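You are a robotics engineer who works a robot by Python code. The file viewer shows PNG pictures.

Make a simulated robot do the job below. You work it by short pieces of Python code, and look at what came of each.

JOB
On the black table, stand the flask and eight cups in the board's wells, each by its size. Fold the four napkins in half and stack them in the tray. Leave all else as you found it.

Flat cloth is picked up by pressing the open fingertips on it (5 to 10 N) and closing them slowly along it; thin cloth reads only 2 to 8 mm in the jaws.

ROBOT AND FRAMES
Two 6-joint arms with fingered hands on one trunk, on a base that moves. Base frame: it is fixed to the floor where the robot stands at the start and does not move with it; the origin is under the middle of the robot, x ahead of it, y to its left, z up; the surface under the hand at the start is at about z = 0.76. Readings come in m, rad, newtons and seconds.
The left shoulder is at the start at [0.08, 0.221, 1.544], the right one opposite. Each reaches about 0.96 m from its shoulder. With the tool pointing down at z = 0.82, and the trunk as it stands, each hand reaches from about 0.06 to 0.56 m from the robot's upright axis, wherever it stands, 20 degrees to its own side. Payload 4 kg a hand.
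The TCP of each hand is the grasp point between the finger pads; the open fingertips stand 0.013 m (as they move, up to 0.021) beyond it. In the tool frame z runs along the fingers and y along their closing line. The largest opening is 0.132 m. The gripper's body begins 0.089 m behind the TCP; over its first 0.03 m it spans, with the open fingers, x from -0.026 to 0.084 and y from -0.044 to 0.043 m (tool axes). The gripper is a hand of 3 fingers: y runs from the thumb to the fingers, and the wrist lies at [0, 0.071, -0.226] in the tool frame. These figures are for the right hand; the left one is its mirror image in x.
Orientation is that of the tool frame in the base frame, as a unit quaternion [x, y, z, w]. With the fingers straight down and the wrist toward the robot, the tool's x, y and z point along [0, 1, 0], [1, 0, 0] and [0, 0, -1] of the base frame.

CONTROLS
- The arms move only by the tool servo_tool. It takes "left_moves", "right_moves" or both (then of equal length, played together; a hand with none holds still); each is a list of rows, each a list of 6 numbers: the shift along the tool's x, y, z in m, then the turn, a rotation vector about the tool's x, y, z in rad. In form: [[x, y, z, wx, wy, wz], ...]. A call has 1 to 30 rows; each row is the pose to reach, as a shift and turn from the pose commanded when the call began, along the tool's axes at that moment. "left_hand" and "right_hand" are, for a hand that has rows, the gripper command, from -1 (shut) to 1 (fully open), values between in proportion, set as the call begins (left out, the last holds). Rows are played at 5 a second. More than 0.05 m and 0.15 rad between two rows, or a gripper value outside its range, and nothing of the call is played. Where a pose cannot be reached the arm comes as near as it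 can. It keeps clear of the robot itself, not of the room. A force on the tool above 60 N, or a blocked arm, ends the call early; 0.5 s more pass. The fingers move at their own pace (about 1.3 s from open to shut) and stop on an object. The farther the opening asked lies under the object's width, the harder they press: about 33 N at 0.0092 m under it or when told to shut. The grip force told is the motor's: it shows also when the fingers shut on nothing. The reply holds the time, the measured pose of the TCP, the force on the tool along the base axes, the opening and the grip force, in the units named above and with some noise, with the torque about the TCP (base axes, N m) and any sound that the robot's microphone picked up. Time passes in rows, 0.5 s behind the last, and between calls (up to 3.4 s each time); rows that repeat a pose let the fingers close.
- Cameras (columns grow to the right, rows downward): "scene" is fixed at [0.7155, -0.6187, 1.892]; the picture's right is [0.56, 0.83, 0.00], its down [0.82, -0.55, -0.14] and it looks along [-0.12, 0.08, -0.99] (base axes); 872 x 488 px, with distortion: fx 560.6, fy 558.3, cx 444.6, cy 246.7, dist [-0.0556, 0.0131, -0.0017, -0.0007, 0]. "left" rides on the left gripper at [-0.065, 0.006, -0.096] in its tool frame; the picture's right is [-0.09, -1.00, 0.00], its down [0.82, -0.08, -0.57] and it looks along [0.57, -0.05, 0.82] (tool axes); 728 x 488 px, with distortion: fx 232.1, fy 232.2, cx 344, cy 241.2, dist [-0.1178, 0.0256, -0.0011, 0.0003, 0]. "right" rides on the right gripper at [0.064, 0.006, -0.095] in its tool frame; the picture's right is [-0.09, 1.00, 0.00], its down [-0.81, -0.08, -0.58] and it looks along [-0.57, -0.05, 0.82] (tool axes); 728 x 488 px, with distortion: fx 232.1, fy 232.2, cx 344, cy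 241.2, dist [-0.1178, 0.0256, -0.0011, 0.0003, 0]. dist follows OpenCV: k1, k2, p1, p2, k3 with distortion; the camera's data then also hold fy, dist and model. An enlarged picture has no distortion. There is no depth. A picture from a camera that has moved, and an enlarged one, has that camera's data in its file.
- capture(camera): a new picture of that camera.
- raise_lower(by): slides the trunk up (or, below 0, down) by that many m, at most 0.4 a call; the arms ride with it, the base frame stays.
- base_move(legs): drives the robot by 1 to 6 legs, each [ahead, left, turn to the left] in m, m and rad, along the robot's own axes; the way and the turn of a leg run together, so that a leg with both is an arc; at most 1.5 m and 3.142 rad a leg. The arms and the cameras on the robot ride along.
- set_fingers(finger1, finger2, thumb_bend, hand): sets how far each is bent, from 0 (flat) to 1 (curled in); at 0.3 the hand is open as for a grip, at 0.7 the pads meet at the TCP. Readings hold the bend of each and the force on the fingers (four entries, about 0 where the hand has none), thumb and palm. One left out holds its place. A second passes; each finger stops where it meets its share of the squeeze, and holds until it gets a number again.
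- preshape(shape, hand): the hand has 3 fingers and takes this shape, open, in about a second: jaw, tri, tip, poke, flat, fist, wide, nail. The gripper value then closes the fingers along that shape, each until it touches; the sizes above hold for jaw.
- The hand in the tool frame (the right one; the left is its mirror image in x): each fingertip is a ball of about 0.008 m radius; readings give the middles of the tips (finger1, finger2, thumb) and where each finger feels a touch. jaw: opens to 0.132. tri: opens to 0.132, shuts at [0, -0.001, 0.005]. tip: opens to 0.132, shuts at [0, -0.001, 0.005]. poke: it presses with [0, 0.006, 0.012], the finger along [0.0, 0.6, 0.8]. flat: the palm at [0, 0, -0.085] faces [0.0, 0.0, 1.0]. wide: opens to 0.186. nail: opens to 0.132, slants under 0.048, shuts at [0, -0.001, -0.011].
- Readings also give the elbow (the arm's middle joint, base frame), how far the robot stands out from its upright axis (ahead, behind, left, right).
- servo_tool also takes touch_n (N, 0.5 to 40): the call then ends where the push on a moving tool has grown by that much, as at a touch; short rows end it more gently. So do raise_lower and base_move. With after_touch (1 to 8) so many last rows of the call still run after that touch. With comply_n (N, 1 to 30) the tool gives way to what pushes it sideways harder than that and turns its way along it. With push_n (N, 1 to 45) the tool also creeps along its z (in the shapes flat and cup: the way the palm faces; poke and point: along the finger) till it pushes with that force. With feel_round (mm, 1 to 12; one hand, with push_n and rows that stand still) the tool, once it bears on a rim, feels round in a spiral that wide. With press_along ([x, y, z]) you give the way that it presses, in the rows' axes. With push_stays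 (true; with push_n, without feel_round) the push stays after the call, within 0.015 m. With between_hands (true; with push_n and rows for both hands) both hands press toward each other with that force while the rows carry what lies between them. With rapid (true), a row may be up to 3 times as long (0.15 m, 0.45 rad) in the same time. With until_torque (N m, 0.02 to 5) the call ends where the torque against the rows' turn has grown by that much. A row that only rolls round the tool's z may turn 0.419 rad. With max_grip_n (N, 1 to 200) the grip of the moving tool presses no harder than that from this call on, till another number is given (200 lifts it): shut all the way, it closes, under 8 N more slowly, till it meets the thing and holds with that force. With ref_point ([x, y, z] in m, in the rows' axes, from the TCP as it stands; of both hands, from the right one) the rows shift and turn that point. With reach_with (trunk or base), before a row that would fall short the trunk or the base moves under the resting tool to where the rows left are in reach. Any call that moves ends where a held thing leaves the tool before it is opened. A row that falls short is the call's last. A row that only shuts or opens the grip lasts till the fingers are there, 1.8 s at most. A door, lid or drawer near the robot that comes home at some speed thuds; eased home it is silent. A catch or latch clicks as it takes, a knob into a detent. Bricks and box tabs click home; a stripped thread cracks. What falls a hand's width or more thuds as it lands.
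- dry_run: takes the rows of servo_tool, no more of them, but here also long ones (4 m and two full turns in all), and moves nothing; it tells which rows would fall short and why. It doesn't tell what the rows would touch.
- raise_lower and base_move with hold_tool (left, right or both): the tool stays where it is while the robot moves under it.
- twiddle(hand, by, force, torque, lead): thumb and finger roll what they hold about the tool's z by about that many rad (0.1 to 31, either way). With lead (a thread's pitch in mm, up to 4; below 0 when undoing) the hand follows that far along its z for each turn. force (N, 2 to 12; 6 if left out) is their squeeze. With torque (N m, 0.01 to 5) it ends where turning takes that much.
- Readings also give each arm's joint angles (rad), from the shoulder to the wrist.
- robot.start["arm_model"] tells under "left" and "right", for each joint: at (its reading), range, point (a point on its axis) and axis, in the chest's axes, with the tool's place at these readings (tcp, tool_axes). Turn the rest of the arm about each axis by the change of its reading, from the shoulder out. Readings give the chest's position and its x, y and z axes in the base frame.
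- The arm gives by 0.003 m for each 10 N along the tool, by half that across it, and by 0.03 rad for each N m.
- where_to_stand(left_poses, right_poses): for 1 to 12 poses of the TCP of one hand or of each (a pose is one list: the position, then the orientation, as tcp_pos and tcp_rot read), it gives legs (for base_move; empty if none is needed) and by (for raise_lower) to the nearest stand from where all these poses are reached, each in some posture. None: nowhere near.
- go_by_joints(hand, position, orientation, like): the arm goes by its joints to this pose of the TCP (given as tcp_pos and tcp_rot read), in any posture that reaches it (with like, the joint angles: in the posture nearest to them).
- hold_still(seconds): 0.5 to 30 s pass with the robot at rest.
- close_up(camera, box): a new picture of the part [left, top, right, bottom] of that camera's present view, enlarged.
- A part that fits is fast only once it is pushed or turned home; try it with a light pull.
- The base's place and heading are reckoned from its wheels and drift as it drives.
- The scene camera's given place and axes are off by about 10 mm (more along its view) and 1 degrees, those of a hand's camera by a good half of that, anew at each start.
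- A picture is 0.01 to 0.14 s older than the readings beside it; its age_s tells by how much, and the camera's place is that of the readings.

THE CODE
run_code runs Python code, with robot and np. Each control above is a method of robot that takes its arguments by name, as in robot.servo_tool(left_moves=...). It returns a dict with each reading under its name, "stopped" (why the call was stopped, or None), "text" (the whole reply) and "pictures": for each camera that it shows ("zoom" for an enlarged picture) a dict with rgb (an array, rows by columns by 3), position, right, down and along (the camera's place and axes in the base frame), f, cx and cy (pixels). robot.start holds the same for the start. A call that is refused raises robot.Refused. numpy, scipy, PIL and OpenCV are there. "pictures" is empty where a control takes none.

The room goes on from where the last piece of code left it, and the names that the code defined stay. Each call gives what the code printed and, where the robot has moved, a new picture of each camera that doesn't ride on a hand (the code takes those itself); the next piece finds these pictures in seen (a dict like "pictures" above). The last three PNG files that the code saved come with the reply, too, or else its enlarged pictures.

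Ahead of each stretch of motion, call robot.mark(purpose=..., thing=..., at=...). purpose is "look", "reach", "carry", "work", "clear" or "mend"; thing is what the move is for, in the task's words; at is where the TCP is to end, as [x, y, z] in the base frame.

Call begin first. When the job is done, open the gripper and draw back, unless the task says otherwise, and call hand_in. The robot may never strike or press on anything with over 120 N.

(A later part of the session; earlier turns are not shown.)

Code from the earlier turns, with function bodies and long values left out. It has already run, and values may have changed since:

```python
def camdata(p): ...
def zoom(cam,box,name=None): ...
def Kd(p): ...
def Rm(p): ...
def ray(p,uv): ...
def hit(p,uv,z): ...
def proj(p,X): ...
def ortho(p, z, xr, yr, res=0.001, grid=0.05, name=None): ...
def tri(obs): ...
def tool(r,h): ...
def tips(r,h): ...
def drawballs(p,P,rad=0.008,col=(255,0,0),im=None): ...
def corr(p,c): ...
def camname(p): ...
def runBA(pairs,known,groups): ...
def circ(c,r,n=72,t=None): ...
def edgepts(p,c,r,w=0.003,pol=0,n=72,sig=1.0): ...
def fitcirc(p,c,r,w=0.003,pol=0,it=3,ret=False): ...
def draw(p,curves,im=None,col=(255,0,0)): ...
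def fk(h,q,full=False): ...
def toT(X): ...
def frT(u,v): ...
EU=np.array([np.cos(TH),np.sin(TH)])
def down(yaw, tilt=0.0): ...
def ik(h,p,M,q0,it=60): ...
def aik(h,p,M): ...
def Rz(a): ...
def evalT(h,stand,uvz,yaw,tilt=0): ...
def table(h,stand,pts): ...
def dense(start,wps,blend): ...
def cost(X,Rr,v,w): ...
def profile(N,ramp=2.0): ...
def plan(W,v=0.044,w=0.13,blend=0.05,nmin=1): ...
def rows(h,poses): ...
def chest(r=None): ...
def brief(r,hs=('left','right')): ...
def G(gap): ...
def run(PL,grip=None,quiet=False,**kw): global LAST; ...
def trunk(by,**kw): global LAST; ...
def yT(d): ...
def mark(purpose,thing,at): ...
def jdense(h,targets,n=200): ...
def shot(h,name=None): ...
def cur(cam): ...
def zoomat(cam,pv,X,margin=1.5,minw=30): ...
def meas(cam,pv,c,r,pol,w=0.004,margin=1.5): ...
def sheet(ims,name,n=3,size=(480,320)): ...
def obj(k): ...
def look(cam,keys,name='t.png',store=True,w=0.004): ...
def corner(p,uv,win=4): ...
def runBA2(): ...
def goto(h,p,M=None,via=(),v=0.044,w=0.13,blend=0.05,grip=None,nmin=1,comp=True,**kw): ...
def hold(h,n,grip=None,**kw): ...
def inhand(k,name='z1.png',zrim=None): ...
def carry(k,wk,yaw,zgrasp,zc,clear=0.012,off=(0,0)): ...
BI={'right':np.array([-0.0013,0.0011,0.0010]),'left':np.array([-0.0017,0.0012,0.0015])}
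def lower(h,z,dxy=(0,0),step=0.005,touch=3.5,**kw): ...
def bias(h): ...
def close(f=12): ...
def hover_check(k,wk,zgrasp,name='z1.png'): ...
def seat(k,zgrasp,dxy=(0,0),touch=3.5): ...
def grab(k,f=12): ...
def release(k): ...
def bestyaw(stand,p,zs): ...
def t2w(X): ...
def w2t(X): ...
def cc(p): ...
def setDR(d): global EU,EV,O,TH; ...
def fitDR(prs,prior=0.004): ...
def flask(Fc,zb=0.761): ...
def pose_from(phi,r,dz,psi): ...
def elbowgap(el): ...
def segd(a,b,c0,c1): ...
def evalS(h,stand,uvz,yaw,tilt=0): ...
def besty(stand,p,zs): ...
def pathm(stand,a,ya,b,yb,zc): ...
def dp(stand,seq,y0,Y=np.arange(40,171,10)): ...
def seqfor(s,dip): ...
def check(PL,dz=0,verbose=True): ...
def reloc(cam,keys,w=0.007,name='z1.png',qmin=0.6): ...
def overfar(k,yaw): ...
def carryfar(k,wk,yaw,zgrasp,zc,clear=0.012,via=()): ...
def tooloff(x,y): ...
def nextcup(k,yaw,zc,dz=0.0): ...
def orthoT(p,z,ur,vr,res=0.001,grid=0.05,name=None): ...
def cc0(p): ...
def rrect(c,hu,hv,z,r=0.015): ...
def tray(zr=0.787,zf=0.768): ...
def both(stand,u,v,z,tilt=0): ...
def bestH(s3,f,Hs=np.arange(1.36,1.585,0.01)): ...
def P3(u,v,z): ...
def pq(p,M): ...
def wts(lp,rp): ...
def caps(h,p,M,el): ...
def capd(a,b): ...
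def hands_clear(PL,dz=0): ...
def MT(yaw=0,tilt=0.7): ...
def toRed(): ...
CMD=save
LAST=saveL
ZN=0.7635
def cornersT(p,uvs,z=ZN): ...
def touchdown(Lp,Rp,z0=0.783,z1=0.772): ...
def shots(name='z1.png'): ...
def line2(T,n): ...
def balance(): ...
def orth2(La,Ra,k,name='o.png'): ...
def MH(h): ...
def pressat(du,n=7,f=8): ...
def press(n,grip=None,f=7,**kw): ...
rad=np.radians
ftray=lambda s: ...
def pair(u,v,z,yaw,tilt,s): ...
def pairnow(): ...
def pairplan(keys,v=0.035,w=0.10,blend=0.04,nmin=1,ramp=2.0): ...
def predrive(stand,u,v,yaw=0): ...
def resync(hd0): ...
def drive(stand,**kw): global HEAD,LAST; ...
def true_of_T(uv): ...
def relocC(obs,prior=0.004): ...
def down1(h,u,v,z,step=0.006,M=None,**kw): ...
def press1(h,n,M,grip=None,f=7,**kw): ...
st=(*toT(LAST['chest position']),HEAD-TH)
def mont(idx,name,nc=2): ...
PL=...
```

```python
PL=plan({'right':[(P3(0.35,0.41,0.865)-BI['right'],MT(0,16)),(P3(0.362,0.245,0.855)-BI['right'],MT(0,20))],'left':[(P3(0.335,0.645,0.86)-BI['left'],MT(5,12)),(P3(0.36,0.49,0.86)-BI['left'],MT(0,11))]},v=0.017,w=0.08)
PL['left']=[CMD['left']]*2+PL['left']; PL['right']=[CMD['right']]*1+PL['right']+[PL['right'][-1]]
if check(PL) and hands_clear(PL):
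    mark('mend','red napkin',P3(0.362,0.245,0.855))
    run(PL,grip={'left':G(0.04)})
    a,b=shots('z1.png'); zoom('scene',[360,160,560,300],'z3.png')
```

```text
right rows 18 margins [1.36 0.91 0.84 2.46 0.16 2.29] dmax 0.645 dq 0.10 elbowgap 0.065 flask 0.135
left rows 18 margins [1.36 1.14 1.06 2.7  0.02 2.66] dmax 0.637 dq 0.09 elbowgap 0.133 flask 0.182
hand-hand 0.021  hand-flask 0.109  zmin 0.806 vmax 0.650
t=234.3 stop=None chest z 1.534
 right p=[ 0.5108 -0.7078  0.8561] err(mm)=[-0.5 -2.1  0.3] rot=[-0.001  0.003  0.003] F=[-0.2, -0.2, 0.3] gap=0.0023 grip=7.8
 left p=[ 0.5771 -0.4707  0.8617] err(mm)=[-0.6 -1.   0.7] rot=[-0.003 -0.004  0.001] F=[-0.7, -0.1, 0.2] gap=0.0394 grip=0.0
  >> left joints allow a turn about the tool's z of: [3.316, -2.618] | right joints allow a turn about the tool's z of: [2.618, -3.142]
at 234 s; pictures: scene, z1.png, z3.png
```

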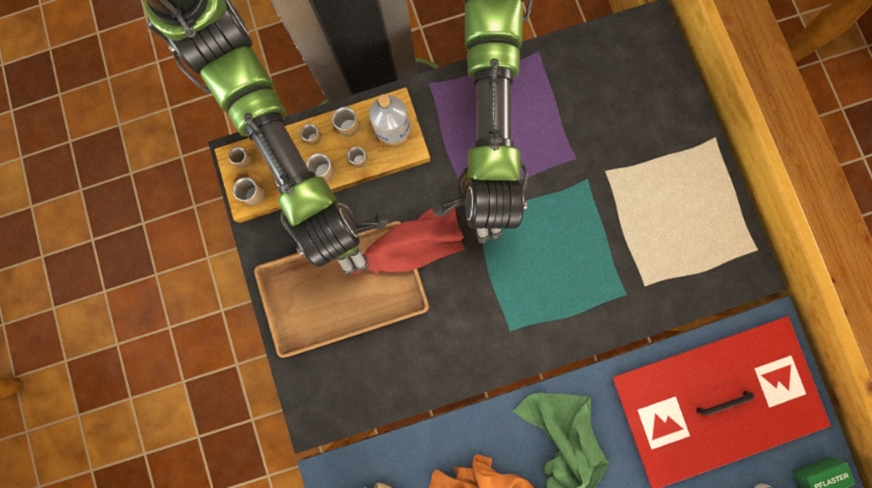

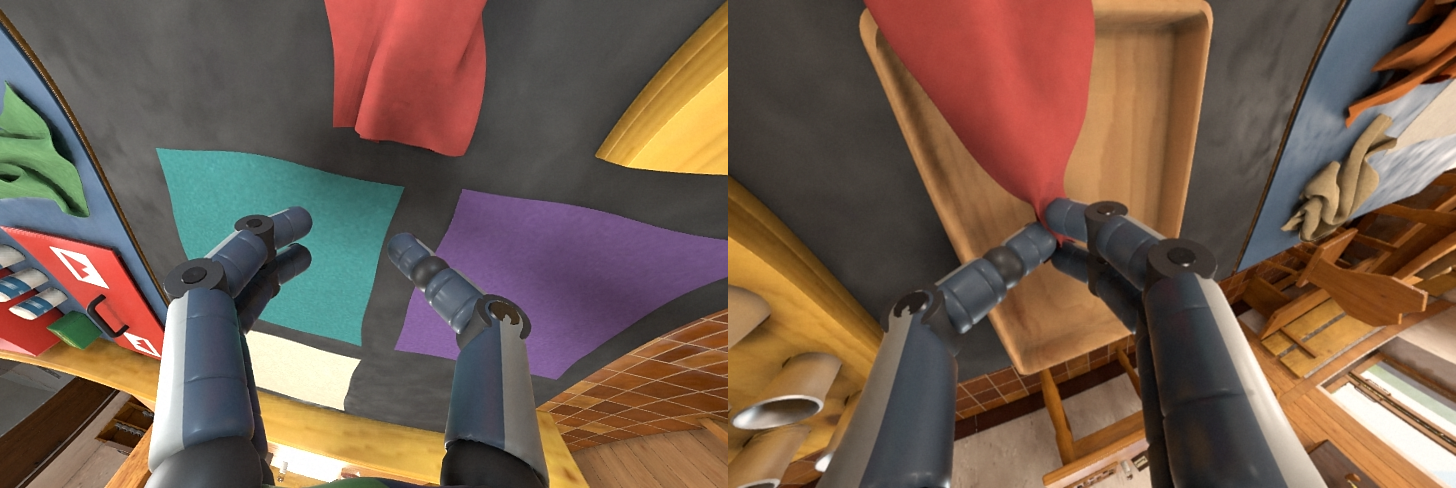

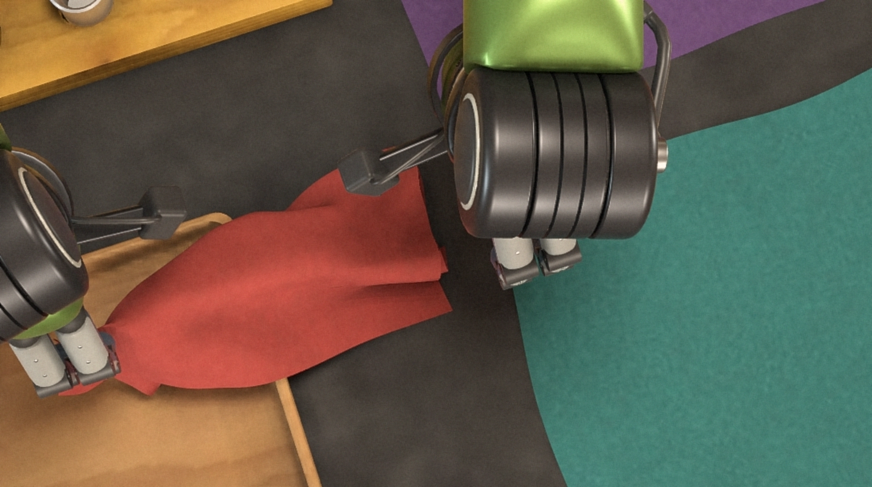

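```python
zl=zoom('left',[300,30,510,170],'z1.png'); zl['cam']='left'
zs=zoom('scene',[410,195,480,270],'z2.png')
o=orthoT(cc(a),ZN,(0.26,0.42),(0.36,0.50),res=0.00025,grid=0.02,name='o.png')
```

```text
at 234 s; pictures: z1.png, z2.png, o.png
```

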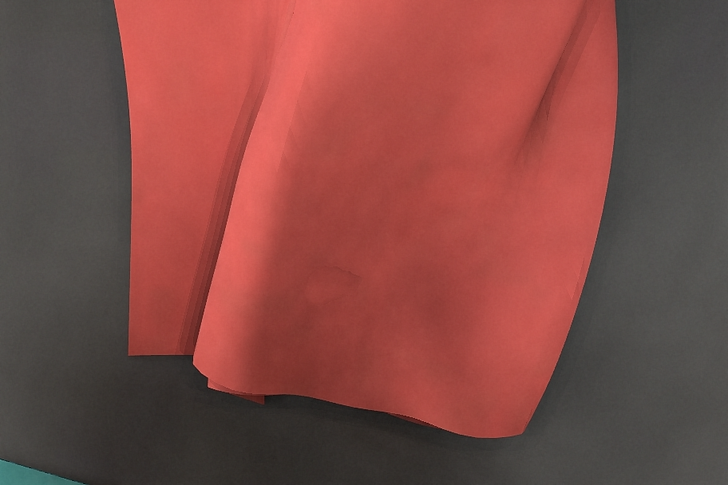

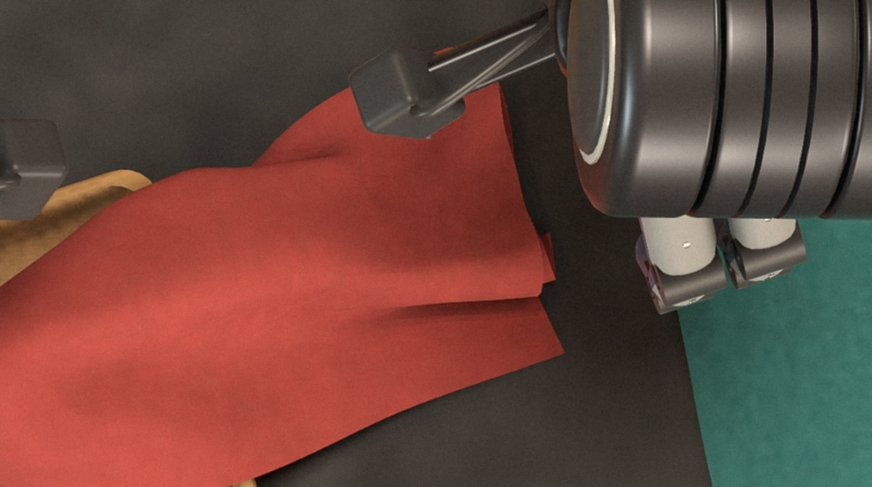

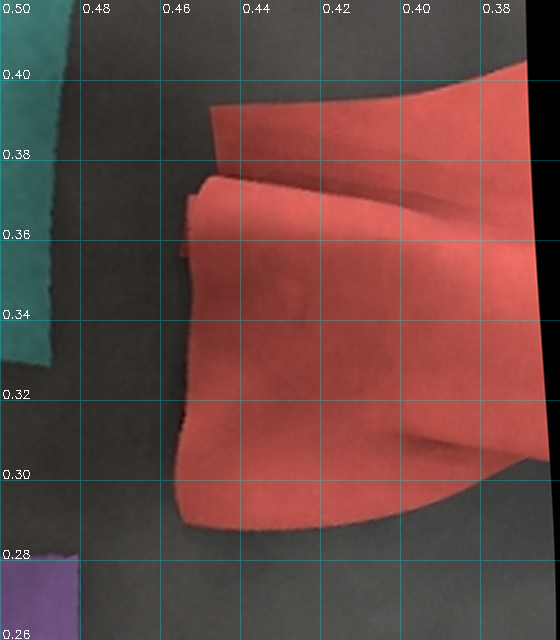

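```python
for H in (1.44,1.455,1.47,1.485,1.50):
    f=lambda h,p,y,t: round(float(evalS(h,(*st,H),p,rad(y),rad(t))),2)
    print(H,'L start',[f('left',[0.358,0.426,0.778],0,t) for t in(-6,-3,0)],'L end',[f('left',[0.418,0.426,0.778],0,t) for t in(-6,-3,0)],'L end yaw-15',[f('left',[0.418,0.42,0.778],-15,t) for t in(-6,-3,0)],'L hover',[f('left',[0.358,0.426,0.81],0,t) for t in(0,5,10)],'R',[f('right',[0.362,0.25,0.845],0,t) for t in(20,25,30,35)],'Lnow',[f('left',[0.36,0.49,0.86],0,t) for t in(11,20)])
```

```text
1.44 L start [-0.08, -0.07, -0.05] L end [0.06, 0.06, 0.05] L end yaw-15 [0.01, 0.06, 0.04] L hover [-0.15, -0.1, -0.05] R [-0.05, 0.05, 0.16, 0.28] Lnow [-0.22, -0.09]
1.455 L start [-0.03, -0.01, 0.0] L end [-1.0, 0.07, 0.12] L end yaw-15 [-1.0, 0.02, 0.12] L hover [-0.1, -0.06, -0.0] R [-0.01, 0.09, 0.2, 0.32] Lnow [-0.18, -0.05]
1.47 L start [0.04, 0.04, 0.06] L end [-1.0, -1.0, 0.08] L end yaw-15 [-1.0, -1.0, 0.04] L hover [-0.05, -0.01, 0.04] R [0.03, 0.14, 0.24, 0.36] Lnow [-0.14, -0.0]
1.485 L start [0.11, 0.1, 0.11] L end [-1.0, -1.0, 0.0] L end yaw-15 [-1.0, -1.0, -1.0] L hover [-0.0, 0.04, 0.09] R [0.08, 0.18, 0.29, 0.4] Lnow [-0.09, 0.04]
1.5 L start [0.07, 0.16, 0.18] L end [-1.0, -1.0, -1.0] L end yaw-15 [-1.0, -1.0, -1.0] L hover [0.05, 0.09, 0.14] R [0.12, 0.22, 0.33, 0.41] Lnow [-0.05, 0.08]
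at 234 s; pictures: none, as the robot has not moved
```

```python
H1=1.467; dz=H1-LAST['chest position'][2]
PL=plan({'left':[(P3(0.3585,0.426,0.786-dz)-BI['left'],MT(0,-3.5))],'right':[(P3(0.375,0.248,0.845)-BI['right'],MT(0,25))]},v=0.022,w=0.08)
ok=check(PL) and hands_clear(PL)
tst={'left':[(P3(u,0.426,z)-BI['left'],MT(0,-3.5)) for u,z in[(0.3585,0.786),(0.3585,0.777),(0.385,0.777),(0.41,0.777)]],'right':[PL['right'][-1]]*4}
for p_ in[(0.3585,0.426,0.786),(0.3585,0.426,0.777),(0.385,0.426,0.777),(0.41,0.426,0.777)]: print(p_,evalS('left',(*st,H1),list(p_),0,rad(-3.5)))
print(evalS('right',(*st,H1),[0.375,0.248,0.845],0,rad(25))); hands_clear(tst,dz)
if ok:
    mark('mend','red napkin',P3(0.3585,0.426,0.777))
    run(PL,grip={'left':G(0.038)})
    trunk(dz,hold_tool='right')
    a,b=shots('z1.png'); orthoT(cc(a),ZN,(0.28,0.44),(0.34,0.50),res=0.00025,grid=0.02,name='o.png')
    print(toT(tips(LAST,'left')),tips(LAST,'left')[:,2])
```

```text
left rows 5 margins [ 1.27  1.29  0.9   2.56 -0.01  2.57] dmax 0.674 dq 0.12 elbowgap 0.157 flask 0.181
right rows 5 margins [1.84 0.9  0.84 2.79 0.2  2.78] dmax 0.531 dq 0.04 elbowgap 0.064 flask 0.167
left hand would fall short: row 4, 5 (row 4: joint 5 at its end (1 is at the shoulder); short by 0.015 m and 0.07 rad; the last pose is in reach with the trunk moved by 0.05 m; with reach_with the robot looks for a place from which the rows are in reach)
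left fingertips at the last pose, as now bent (base frame): [[0.581, -0.55, 0.849], [0.588, -0.527, 0.849], [0.53, -0.523, 0.853]]
right fingertips at the last pose, as now bent (base frame): [[0.531, -0.697, 0.843], [0.524, -0.72, 0.843], [0.515, -0.705, 0.838]]
(0.3585, 0.426, 0.786) -0.0009259974466346854
(0.3585, 0.426, 0.777) 0.033605179616991165
(0.385, 0.426, 0.777) 0.09254665087501568
(0.41, 0.426, 0.777) 0.035901285201503264
0.11859411741736925
hand-hand 0.037  hand-flask 0.135  zmin 0.778 vmax 0.426
at 234 s; pictures: scene
```

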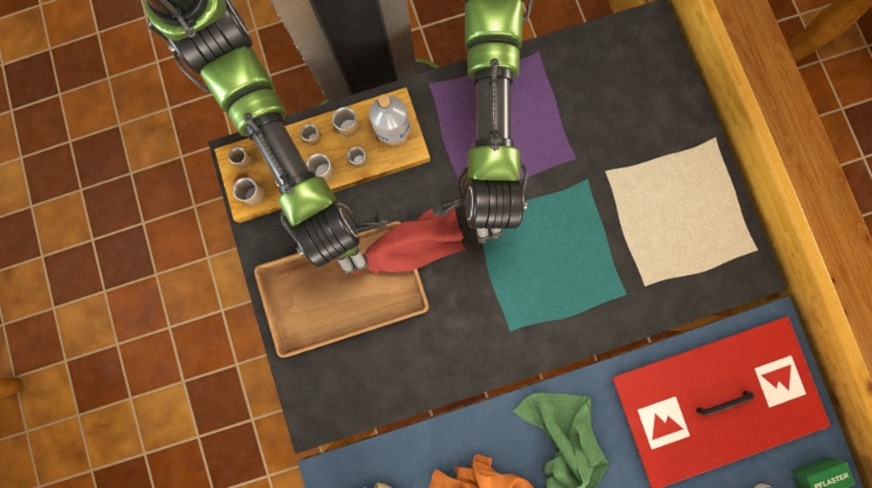

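```python
H1=1.471; dz=H1-LAST['chest position'][2]
PL=plan({'left':[(P3(0.359,0.426,0.787-dz)-BI['left'],MT(0,1))],'right':[(P3(0.375,0.248,0.845)-BI['right'],MT(0,25))]},v=0.022,w=0.08)
ok=check(PL) and hands_clear(PL)
if ok:
    mark('mend','red napkin',P3(0.3585,0.426,0.777))
    run(PL,grip={'left':G(0.038)})
    trunk(dz,hold_tool='right')
    a,b=shots('z1.png'); orthoT(cc(a),ZN,(0.28,0.44),(0.34,0.50),res=0.00025,grid=0.02,name='o.png')
    print(toT(tips(LAST,'left')),tips(LAST,'left')[:,2])
```

```text
left rows 5 margins [1.26 1.29 1.   2.58 0.03 2.56] dmax 0.661 dq 0.09 elbowgap 0.156 flask 0.179
right rows 5 margins [1.84 0.9  0.84 2.79 0.2  2.78] dmax 0.531 dq 0.04 elbowgap 0.064 flask 0.167
hand-hand 0.014  hand-flask 0.132  zmin 0.846 vmax 0.484
at 234 s; pictures: scene
```

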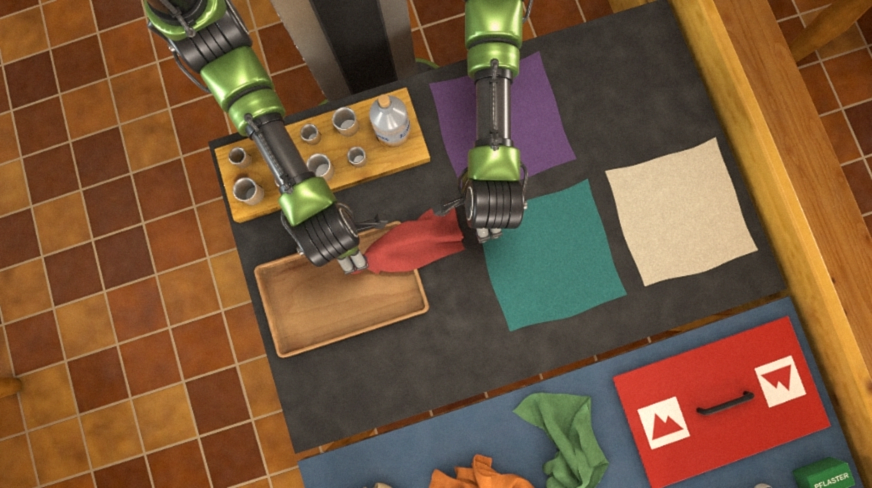

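```python
PL=plan({'left':[(P3(0.361,0.435,0.789-dz)-BI['left'],MT(0,2))],'right':[(P3(0.375,0.248,0.845)-BI['right'],MT(0,25))]},v=0.022,w=0.08)
ok=check(PL) and hands_clear(PL)
if ok:
    mark('mend','red napkin',P3(0.3585,0.426,0.777))
    run(PL,grip={'left':G(0.038)})
    trunk(dz,hold_tool='right')
    a,b=shots('z1.png'); orthoT(cc(a),ZN,(0.28,0.44),(0.34,0.50),res=0.00025,grid=0.02,name='o.png')
    print(toT(tips(LAST,'left')),tips(LAST,'left')[:,2])
```

```text
left rows 5 margins [1.27 1.28 1.04 2.6  0.02 2.57] dmax 0.655 dq 0.08 elbowgap 0.156 flask 0.180
right rows 5 margins [1.84 0.9  0.84 2.79 0.2  2.78] dmax 0.531 dq 0.04 elbowgap 0.064 flask 0.167
hand-hand 0.022  hand-flask 0.135  zmin 0.846 vmax 0.485
t=235.9 stop=None chest z 1.534
 left p=[ 0.5623 -0.5236  0.854 ] err(mm)=[-1.  -0.8  0.7] rot=[0.002 0.    0.002] F=[-0.2, 0.0, 0.3] gap=0.0378 grip=0.0
 right p=[ 0.5241 -0.7086  0.8455] err(mm)=[-0.5 -2.2 -0.3] rot=[0.001 0.001 0.002] F=[-0.6, 0.0, 0.8] gap=0.0023 grip=7.4
  >> left joints allow a turn about the tool's z of: [0.0, -2.443] | right joints allow a turn about the tool's z of: [2.618, -3.316]
t=237.7 stop=None chest z 1.471
 left p=[ 0.5622 -0.5239  0.7911] err(mm)=[-1.1 -1.1  1.4] rot=[0.002 0.    0.002] F=[-0.3, -0.5, 0.4] gap=0.0378 grip=0.0
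 right p=[ 0.5241 -0.7087  0.8464] err(mm)=[-0.5 -2.3  0.6] rot=[0.001 0.001 0.002] F=[-0.2, -0.5, 0.4] gap=0.0023 grip=7.5
[[0.3874 0.4217]
 [0.3872 0.4461]
 [0.3318 0.4342]] [0.7876 0.7872 0.7858]
at 238 s; pictures: scene, z1.png, o.png
```

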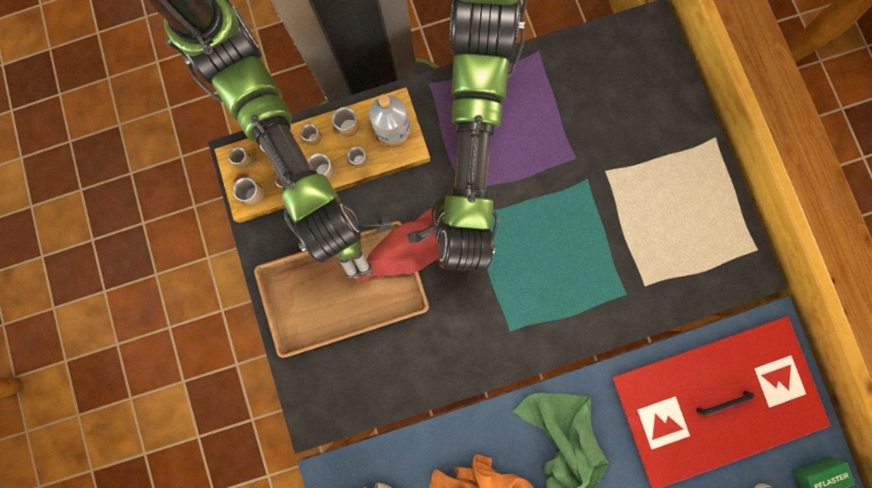

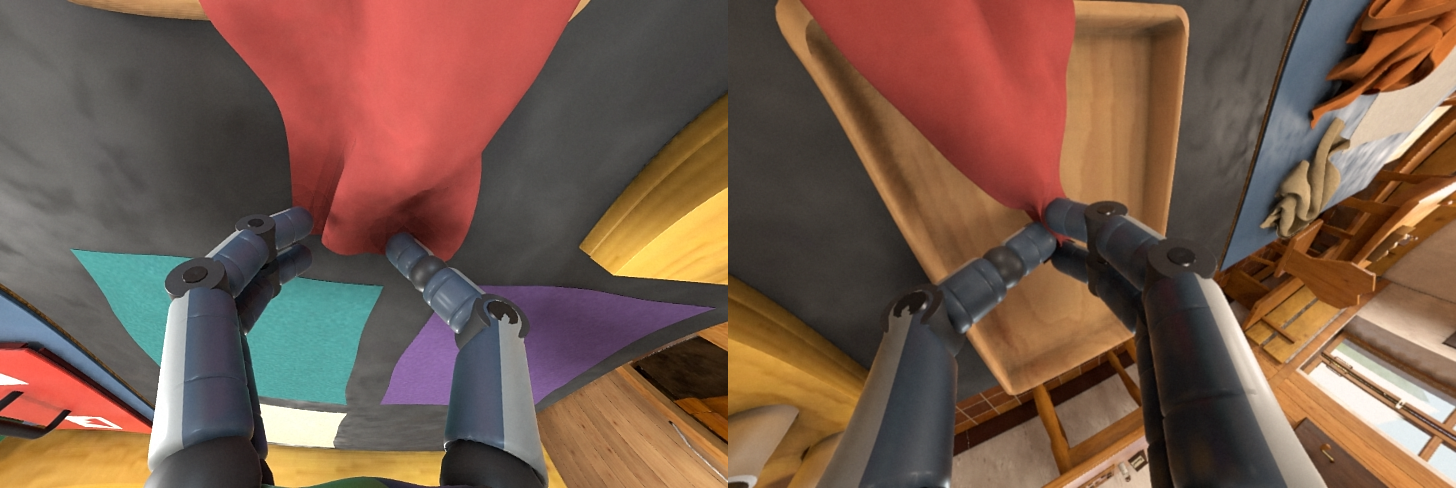

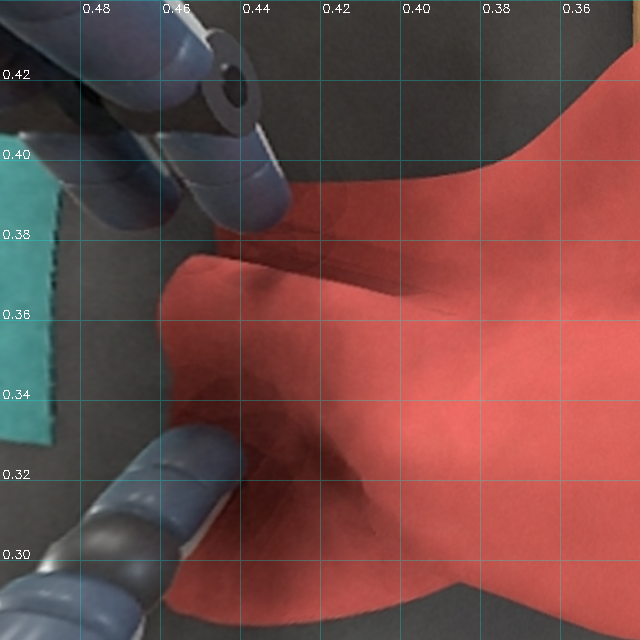

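```python
T0={h:(np.array(LAST[h+'_wrist_force']),np.array(LAST[h+'_torque'])) for h in('left','right')}
r=down1('left',0.3595,0.428,0.7775,step=0.007,M=MT(0,-3.5))
z0=CMD['left'][0][2]-0.0005
us=[0.3595,0.3595,0.363,0.370,0.379,0.388,0.397,0.404,0.409,0.411]; tl=[-3.5]*6+[-3.3,-2.8,-2.2,-1.8]
A={'left':[(P3(u,0.428-0.004*(u-0.3595)/0.05,0)*[1,1,0]-BI['left']*[1,1,0]+[0,0,z0],MT(0,t)) for u,t in zip(us,tl)]}
if check(A) and hands_clear(A):
    mark('mend','red napkin',P3(0.411,0.424,0.776))
    r=run(A,push_n=4); CMD['left']=(np.array([*A['left'][-1][0][:2],tool(r,'left')[0][2]-0.001]),A['left'][-1][1])
    balance(); print(r['left_fingertips'],toT(tips(LAST,'left')))
    a,b=shots('z1.png'); orthoT(cc(a),ZN,(0.30,0.46),(0.34,0.50),res=0.00025,grid=0.02,name='o.png')
```

```text
left rows 2 margins [1.27 1.49 0.83 2.57 0.03 2.58] dmax 0.683 dq 0.11 elbowgap 0.201 flask 0.143
hand-hand 0.041  hand-flask 0.136  zmin 0.778 vmax 0.432
t=238.7 stop=None chest z 1.471
 left p=[ 0.559  -0.5301  0.78  ] err(mm)=[-0.9 -1.   1.5] rot=[-0.001  0.003  0.002] F=[-0.1, -0.4, 0.0] gap=0.0378 grip=0.1
  >> left joints allow a turn about the tool's z of: [0.349, -2.443]
left rows 10 margins [1.28 1.55 0.47 2.57 0.04 2.59] dmax 0.713 dq 0.08 elbowgap 0.215 flask 0.150
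hand-hand 0.044  hand-flask 0.136  zmin 0.778 vmax 0.428
t=241.2 stop=None chest z 1.471
 left p=[ 0.606  -0.5488  0.7765] err(mm)=[0. 0. 0.] rot=[-0.001  0.003 -0.001] F=[-4.3, 1.6, 6.6] gap=0.0380 grip=0.0
  >> left joints allow a turn about the tool's z of: [3.491, -2.618]
left Fz 6.2  centre of push x -0.0185 y 0.0355  tilt -1.95 roll -0.11 z 0.7765
right Fz 0.1  centre of push x 0.5563 y 0.1821  tilt 24.91 roll 0.05 z 0.8462
[[-0.0124, 0.0278, 0.0059], [0.013, 0.0286, 0.0066], [0.0002, -0.028, 0.0044]] [[0.4362 0.4099]
 [0.437  0.4353]
 [0.3805 0.4225]]
at 241 s; pictures: scene, z1.png, o.png
```

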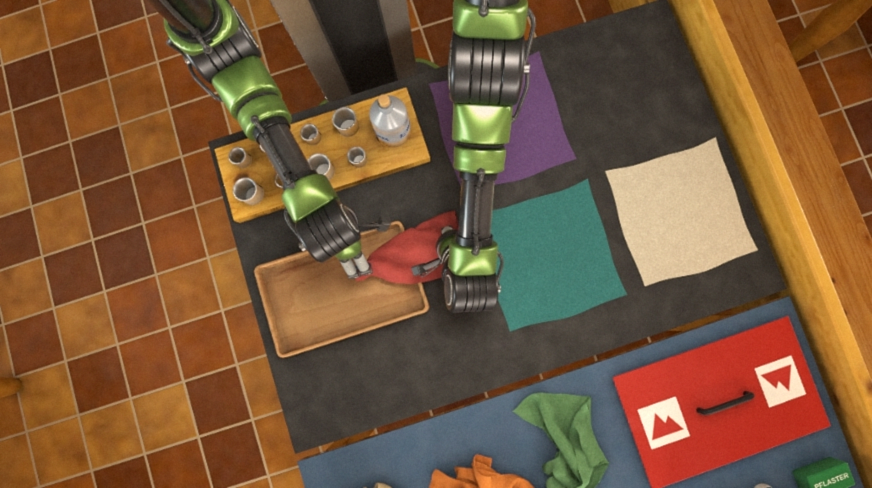

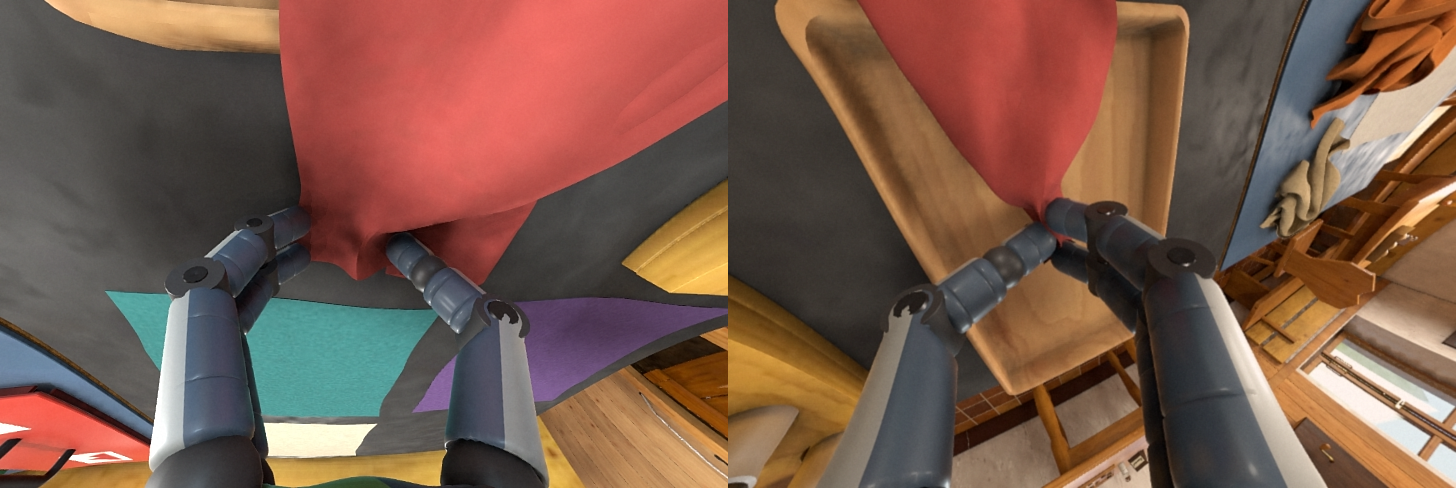

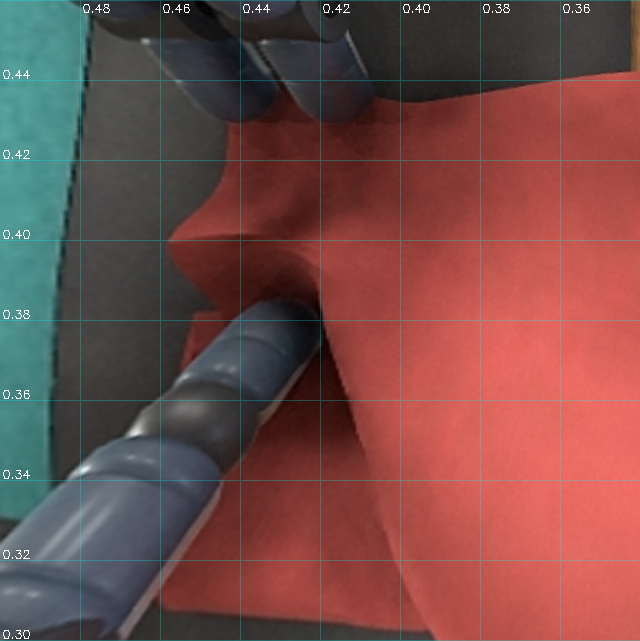

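```python
p0=CMD['left'][0].copy(); 
A={'left':[(p0+np.array([*(EU*0.003*min(1,(i+1)/3)),0]),MT(0,t)) for i,t in enumerate([-1.0,-0.5,-0.2]+[-0.2]*13)]}
if check(A):
    r=run(A,grip={'left':-1},push_n=5,max_grip_n=7.5)
    p,Mm=tool(r,'left'); CMD['left']=(p-BI['left']*[1,1,0],Mm) if (r['stopped'] and 'measured' in r['stopped']) else (np.array([*A['left'][-1][0][:2],p[2]-0.0015]),A['left'][-1][1])
    print(r['left_fingertips'])
    a=shot('left'); zoom('left',[230,130,460,290],'z1.png')
```

```text
left rows 16 margins [1.3  1.56 0.47 2.61 0.22 2.66] dmax 0.713 dq 0.02 elbowgap 0.268 flask 0.194
t=244.5 stop=None chest z 1.471
 left p=[ 0.6107 -0.5503  0.7763] err(mm)=[0. 0. 0.] rot=[-0.001 -0.001 -0.001] F=[2.1, -1.4, 4.9] gap=0.0000 grip=8.0
  >> left joints allow a turn about the tool's z of: [3.491, -2.618]
[[-0.0118, 0.012, 0.003], [0.0125, 0.0098, 0.0056], [0.0008, -0.0038, 0.0032]]
at 245 s; pictures: scene, z1.png
```

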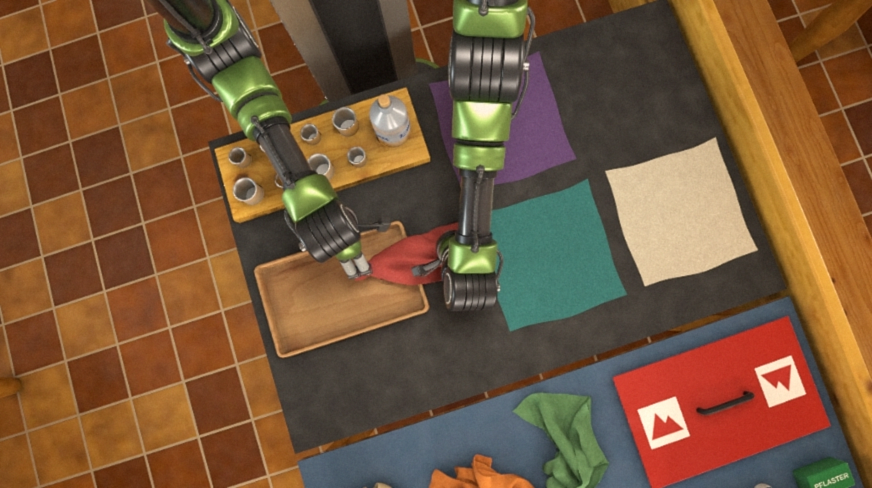

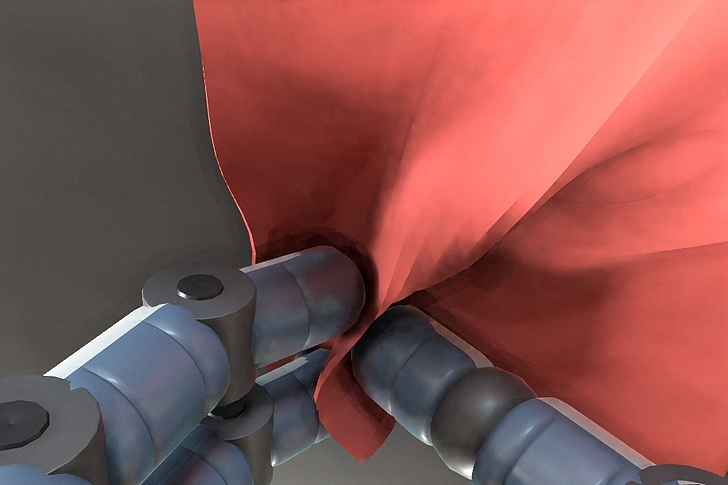

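```python
tg=pair(0.405,0.305,0.905,0,35,0.194)
PL=plan({'left':[(P3(0.408,0.424,0.82)-BI['left'],MT(0,14)),tg['left']],'right':[(P3(0.382,0.240,0.858)-BI['right'],MT(0,28)),tg['right']]},v=0.016,w=0.07)
print([round(float(np.linalg.norm(l[0]-r_[0])),4) for l,r_ in zip(PL['left'],PL['right'])])
ok=check(PL) and hands_clear(PL); print(ok, toT([0.7155,-0.6187]))
```

```text
[0.1939, 0.1945, 0.1956, 0.1967, 0.1969, 0.1959, 0.1948, 0.1941, 0.1938, 0.1939, 0.1941]
left rows 11 margins [1.11 1.22 0.62 2.62 0.1  2.43] dmax 0.703 dq 0.20 elbowgap 0.128 flask 0.128
right rows 11 margins [1.76 0.83 0.48 2.8  0.13 2.77] dmax 0.476 dq 0.02 elbowgap 0.040 flask 0.148
hand-hand 0.022  hand-flask 0.139  zmin 0.779 vmax 0.424
True [0.5333 0.3857]
at 245 s; pictures: scene
```

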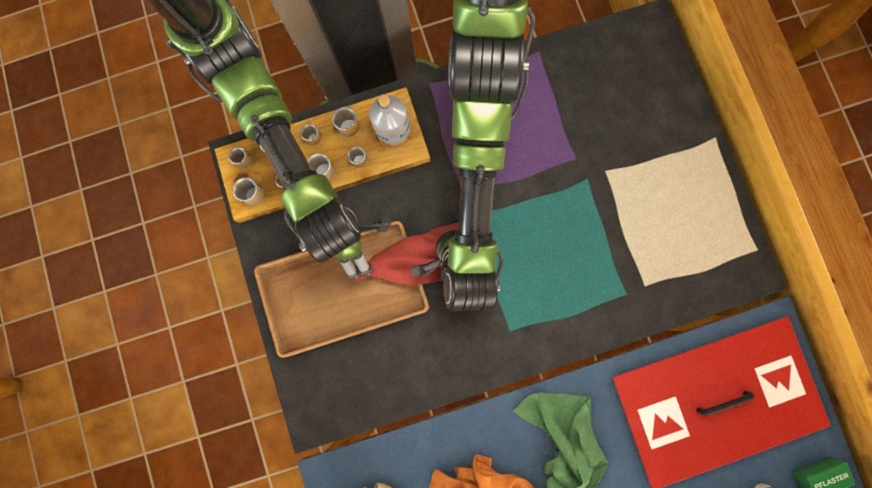

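```python
mark('mend','red napkin',P3(0.405,0.305,0.905))
run(PL)
a,b=shots('z1.png'); zoom('scene',[300,190,520,350],'z3.png'); print(LAST['left_fingertips'],LAST['right_fingertips'])
```

```text
t=247.8 stop=None chest z 1.471
 left p=[ 0.5948 -0.5681  0.9059] err(mm)=[-1.5 -1.3 -0.1] rot=[ 0.001  0.002 -0.003] F=[-1.0, -1.1, -0.1] gap=0.0000 grip=7.4
 right p=[ 0.542  -0.7545  0.906 ] err(mm)=[-0.3 -1.3  0.2] rot=[-0.002  0.005 -0.001] F=[-0.6, -0.3, 0.3] gap=0.0023 grip=7.3
  >> left joints allow a turn about the tool's z of: [3.665, -2.269] | right joints allow a turn about the tool's z of: [0.873, -3.142]
[[-0.0118, 0.011, 0.0042], [0.0116, 0.0087, 0.0059], [0.0008, -0.0038, 0.0032]] [[0.0122, 0.0022, 0.0044], [-0.012, 0.0008, 0.0042], [0.0002, -0.0128, 0.0019]]
at 248 s; pictures: scene, z1.png, z3.png
```

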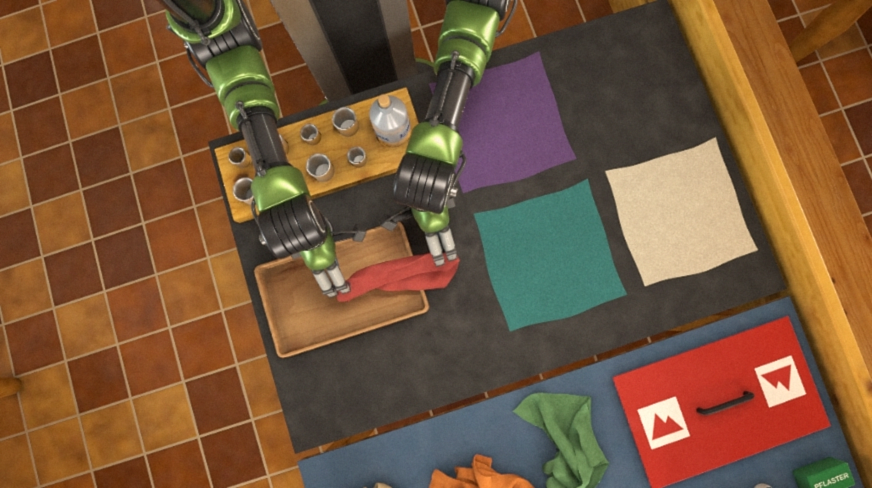

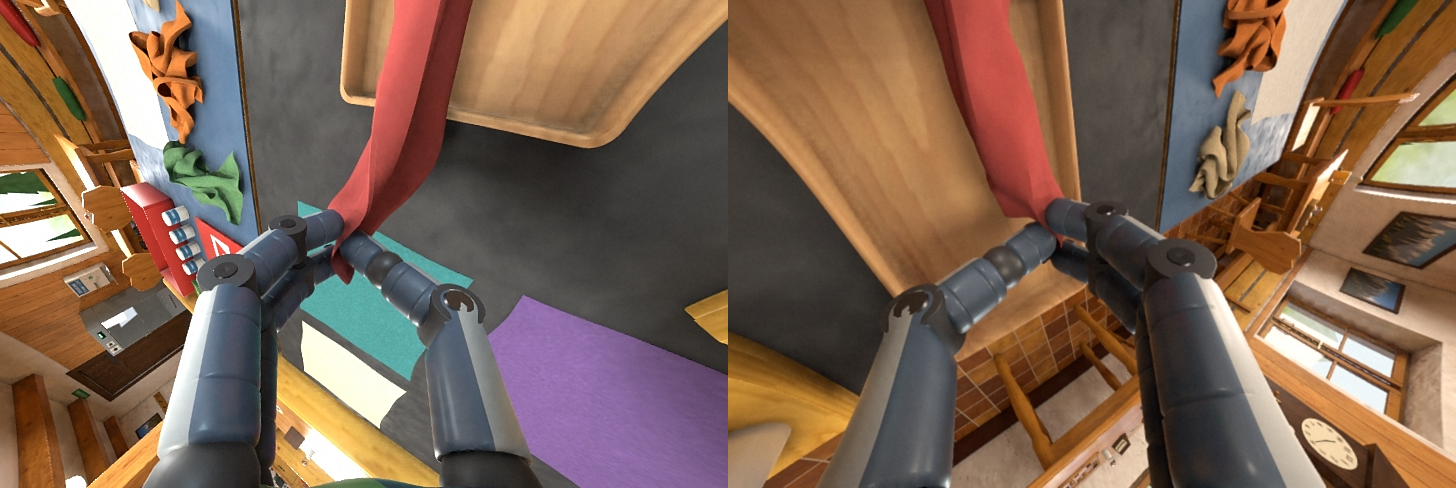

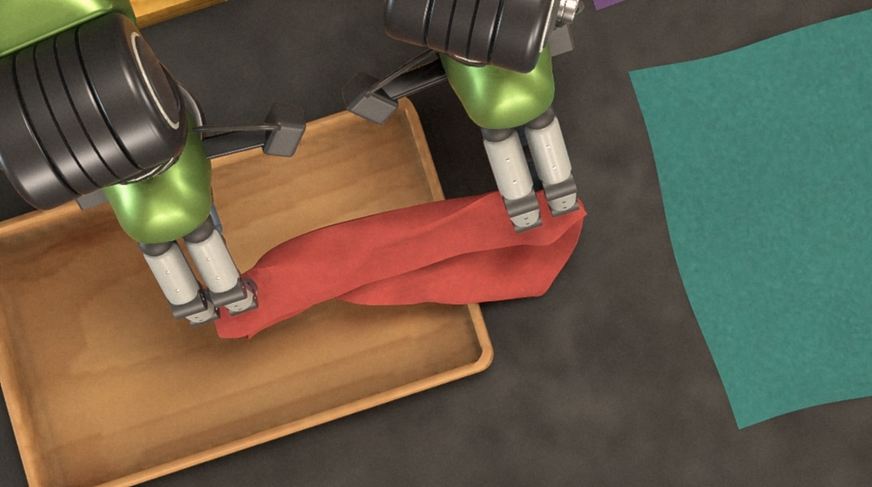

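```python
z1=zoom('left',[260,90,530,300],'z1.png'); z2=zoom('right',[170,60,440,270],'z2.png'); z3=zoom('scene',[325,235,470,320],'z3.png')
```

```text
at 248 s; pictures: z1.png, z2.png, z3.png
```

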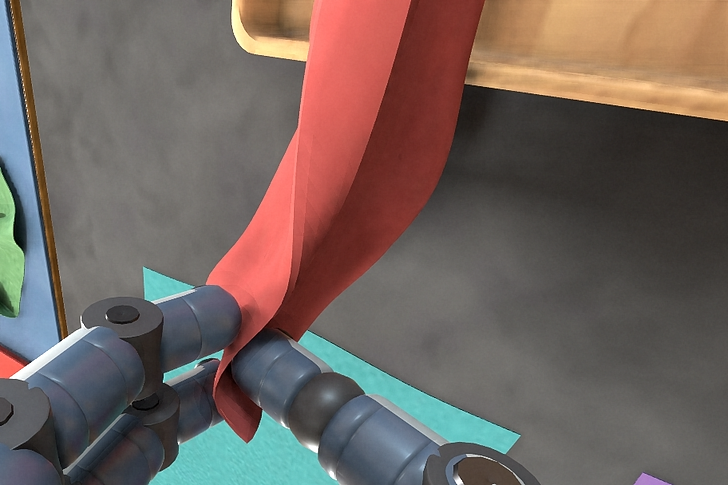

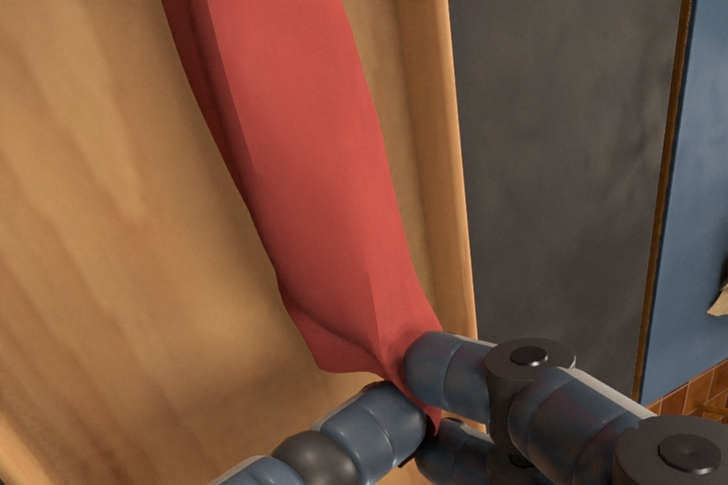

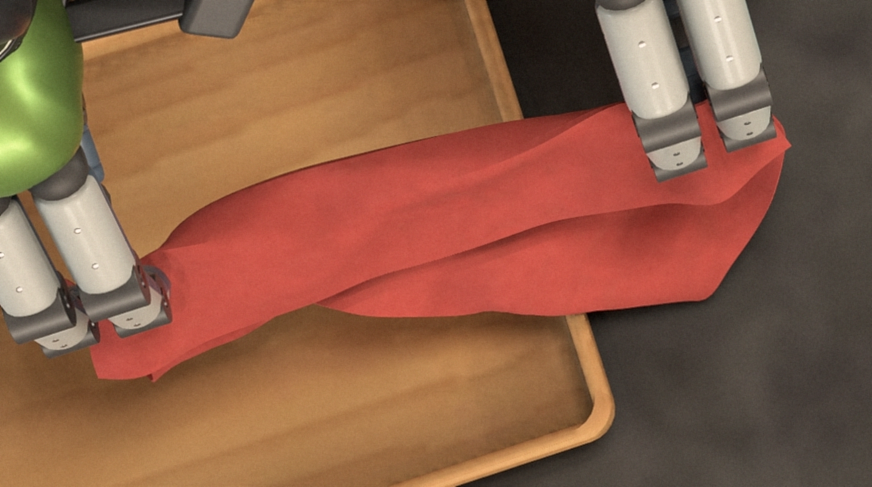

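```python
z1['cam']='left'; z2['cam']='right'
for z_ in (0.765,0.80,0.85):
    print(z_,'scene',toT(hit(cc(z3),np.array([(710,298),(153,380),(320,303),(588,313),(330,160)],float),z_)).round(3).tolist())
    print('   left',toT(hit(cc(z1),np.array([(440,180),(305,340),(468,70)],float),z_)).round(3).tolist(),'right',toT(hit(cc(z2),np.array([(165,0),(280,290),(315,368)],float),z_)).round(3).tolist())
print(pairnow())
H=LAST['chest position'][2]
for (u,z) in [(0.42,0.97),(0.44,1.03),(0.44,1.0),(0.44,0.97),(0.40,0.95),(0.36,0.91),(0.34,0.89),(0.34,0.87),(0.37,0.85),(0.40,0.82),(0.425,0.79)]:
    m=[(round(float(both((*st,H),u,0.1875,z,rad(t))),2),t) for t in range(0,66,2)]
    print(u,z,max(m),[t for mm,t in m if mm>0.035])
```

```text
0.765 scene [[0.456, 0.387], [0.422, 0.189], [0.415, 0.254], [0.448, 0.344], [0.367, 0.272]]
   left [[0.401, 0.381], [0.448, 0.483], [0.404, 0.34]] right [[0.405, 0.297], [0.412, 0.199], [0.416, 0.158]]
0.8 scene [[0.458, 0.386], [0.426, 0.195], [0.418, 0.258], [0.45, 0.345], [0.372, 0.276]]
   left [[0.394, 0.373], [0.434, 0.46], [0.396, 0.339]] right [[0.399, 0.292], [0.404, 0.21], [0.408, 0.175]]
0.85 scene [[0.462, 0.386], [0.431, 0.204], [0.423, 0.264], [0.454, 0.347], [0.379, 0.281]]
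   left [[0.384, 0.362], [0.413, 0.425], [0.386, 0.337]] right [[0.389, 0.285], [0.393, 0.226], [0.396, 0.2]]
[ 0.405  0.305  0.905 -0.    35.     0.194]
0.42 0.97 (0.2, 46) [40, 42, 44, 46, 48, 50]
0.44 1.03 (0.19, 54) [48, 50, 52, 54, 56, 58]
0.44 1.0 (0.24, 52) [44, 46, 48, 50, 52, 54, 56]
0.44 0.97 (0.25, 50) [40, 42, 44, 46, 48, 50, 52, 54]
0.4 0.95 (0.14, 42) [36, 38, 40, 42, 44]
0.36 0.91 (0.09, 32) [30, 32]
0.34 0.89 (0.05, 26) [26, 28]
0.34 0.87 (0.11, 26) [24, 26, 28]
0.37 0.85 (0.23, 30) [22, 24, 26, 28, 30, 32, 34, 36]
0.4 0.82 (0.38, 34) [18, 20, 22, 24, 26, 28, 30, 32, 34, 36, 38, 40, 42, 44, 46]
0.425 0.79 (0.45, 42) [14, 16, 18, 20, 22, 24, 26, 28, 30, 32, 34, 36, 38, 40, 42, 44, 46, 48, 50, 52, 54, 56, 58, 60, 62]
at 248 s; pictures: none, as the robot has not moved
```

```python
PL=pairplan([(0.425,0.285,0.985,0,48,0.195),(0.44,0.1875,1.03,0,54,0.197)],v=0.018,w=0.07)
if check(PL) and hands_clear(PL):
    mark('carry','red napkin',P3(0.44,0.1875,1.03))
    run(PL)
    a,b=shots('z1.png'); zoom('scene',[240,210,460,370],'z3.png'); print(LAST['left_fingertips'],LAST['right_fingertips'])
```

```text
left rows 13 margins [0.85 1.22 0.71 2.68 0.16 2.24] dmax 0.527 dq 0.04 elbowgap 0.124 flask 0.127
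right rows 13 margins [1.27 0.78 0.22 2.76 0.16 2.63] dmax 0.423 dq 0.06 elbowgap 0.013 flask 0.168
hand-hand 0.022  hand-flask 0.140  zmin 0.911 vmax 0.401
t=251.2 stop=None chest z 1.471
 left p=[ 0.5965 -0.6894  1.0309] err(mm)=[-1.1 -1.4 -0.1] rot=[-0.     0.004  0.   ] F=[-1.2, -1.2, -0.6] gap=0.0000 grip=7.6
 right p=[ 0.542  -0.8791  1.0311] err(mm)=[-0.7 -1.9  0.3] rot=[ 0.002  0.    -0.005] F=[-0.5, -0.7, 1.4] gap=0.0023 grip=7.4
  >> left joints allow a turn about the tool's z of: [4.014, -2.094] | right joints allow a turn about the tool's z of: [2.094, -0.698]
[[-0.0118, 0.011, 0.0042], [0.0116, 0.0087, 0.0059], [0.0008, -0.0038, 0.0032]] [[0.0122, 0.0022, 0.0044], [-0.012, 0.0008, 0.0042], [0.0002, -0.0128, 0.0019]]
at 251 s; pictures: scene, z1.png, z3.png
```

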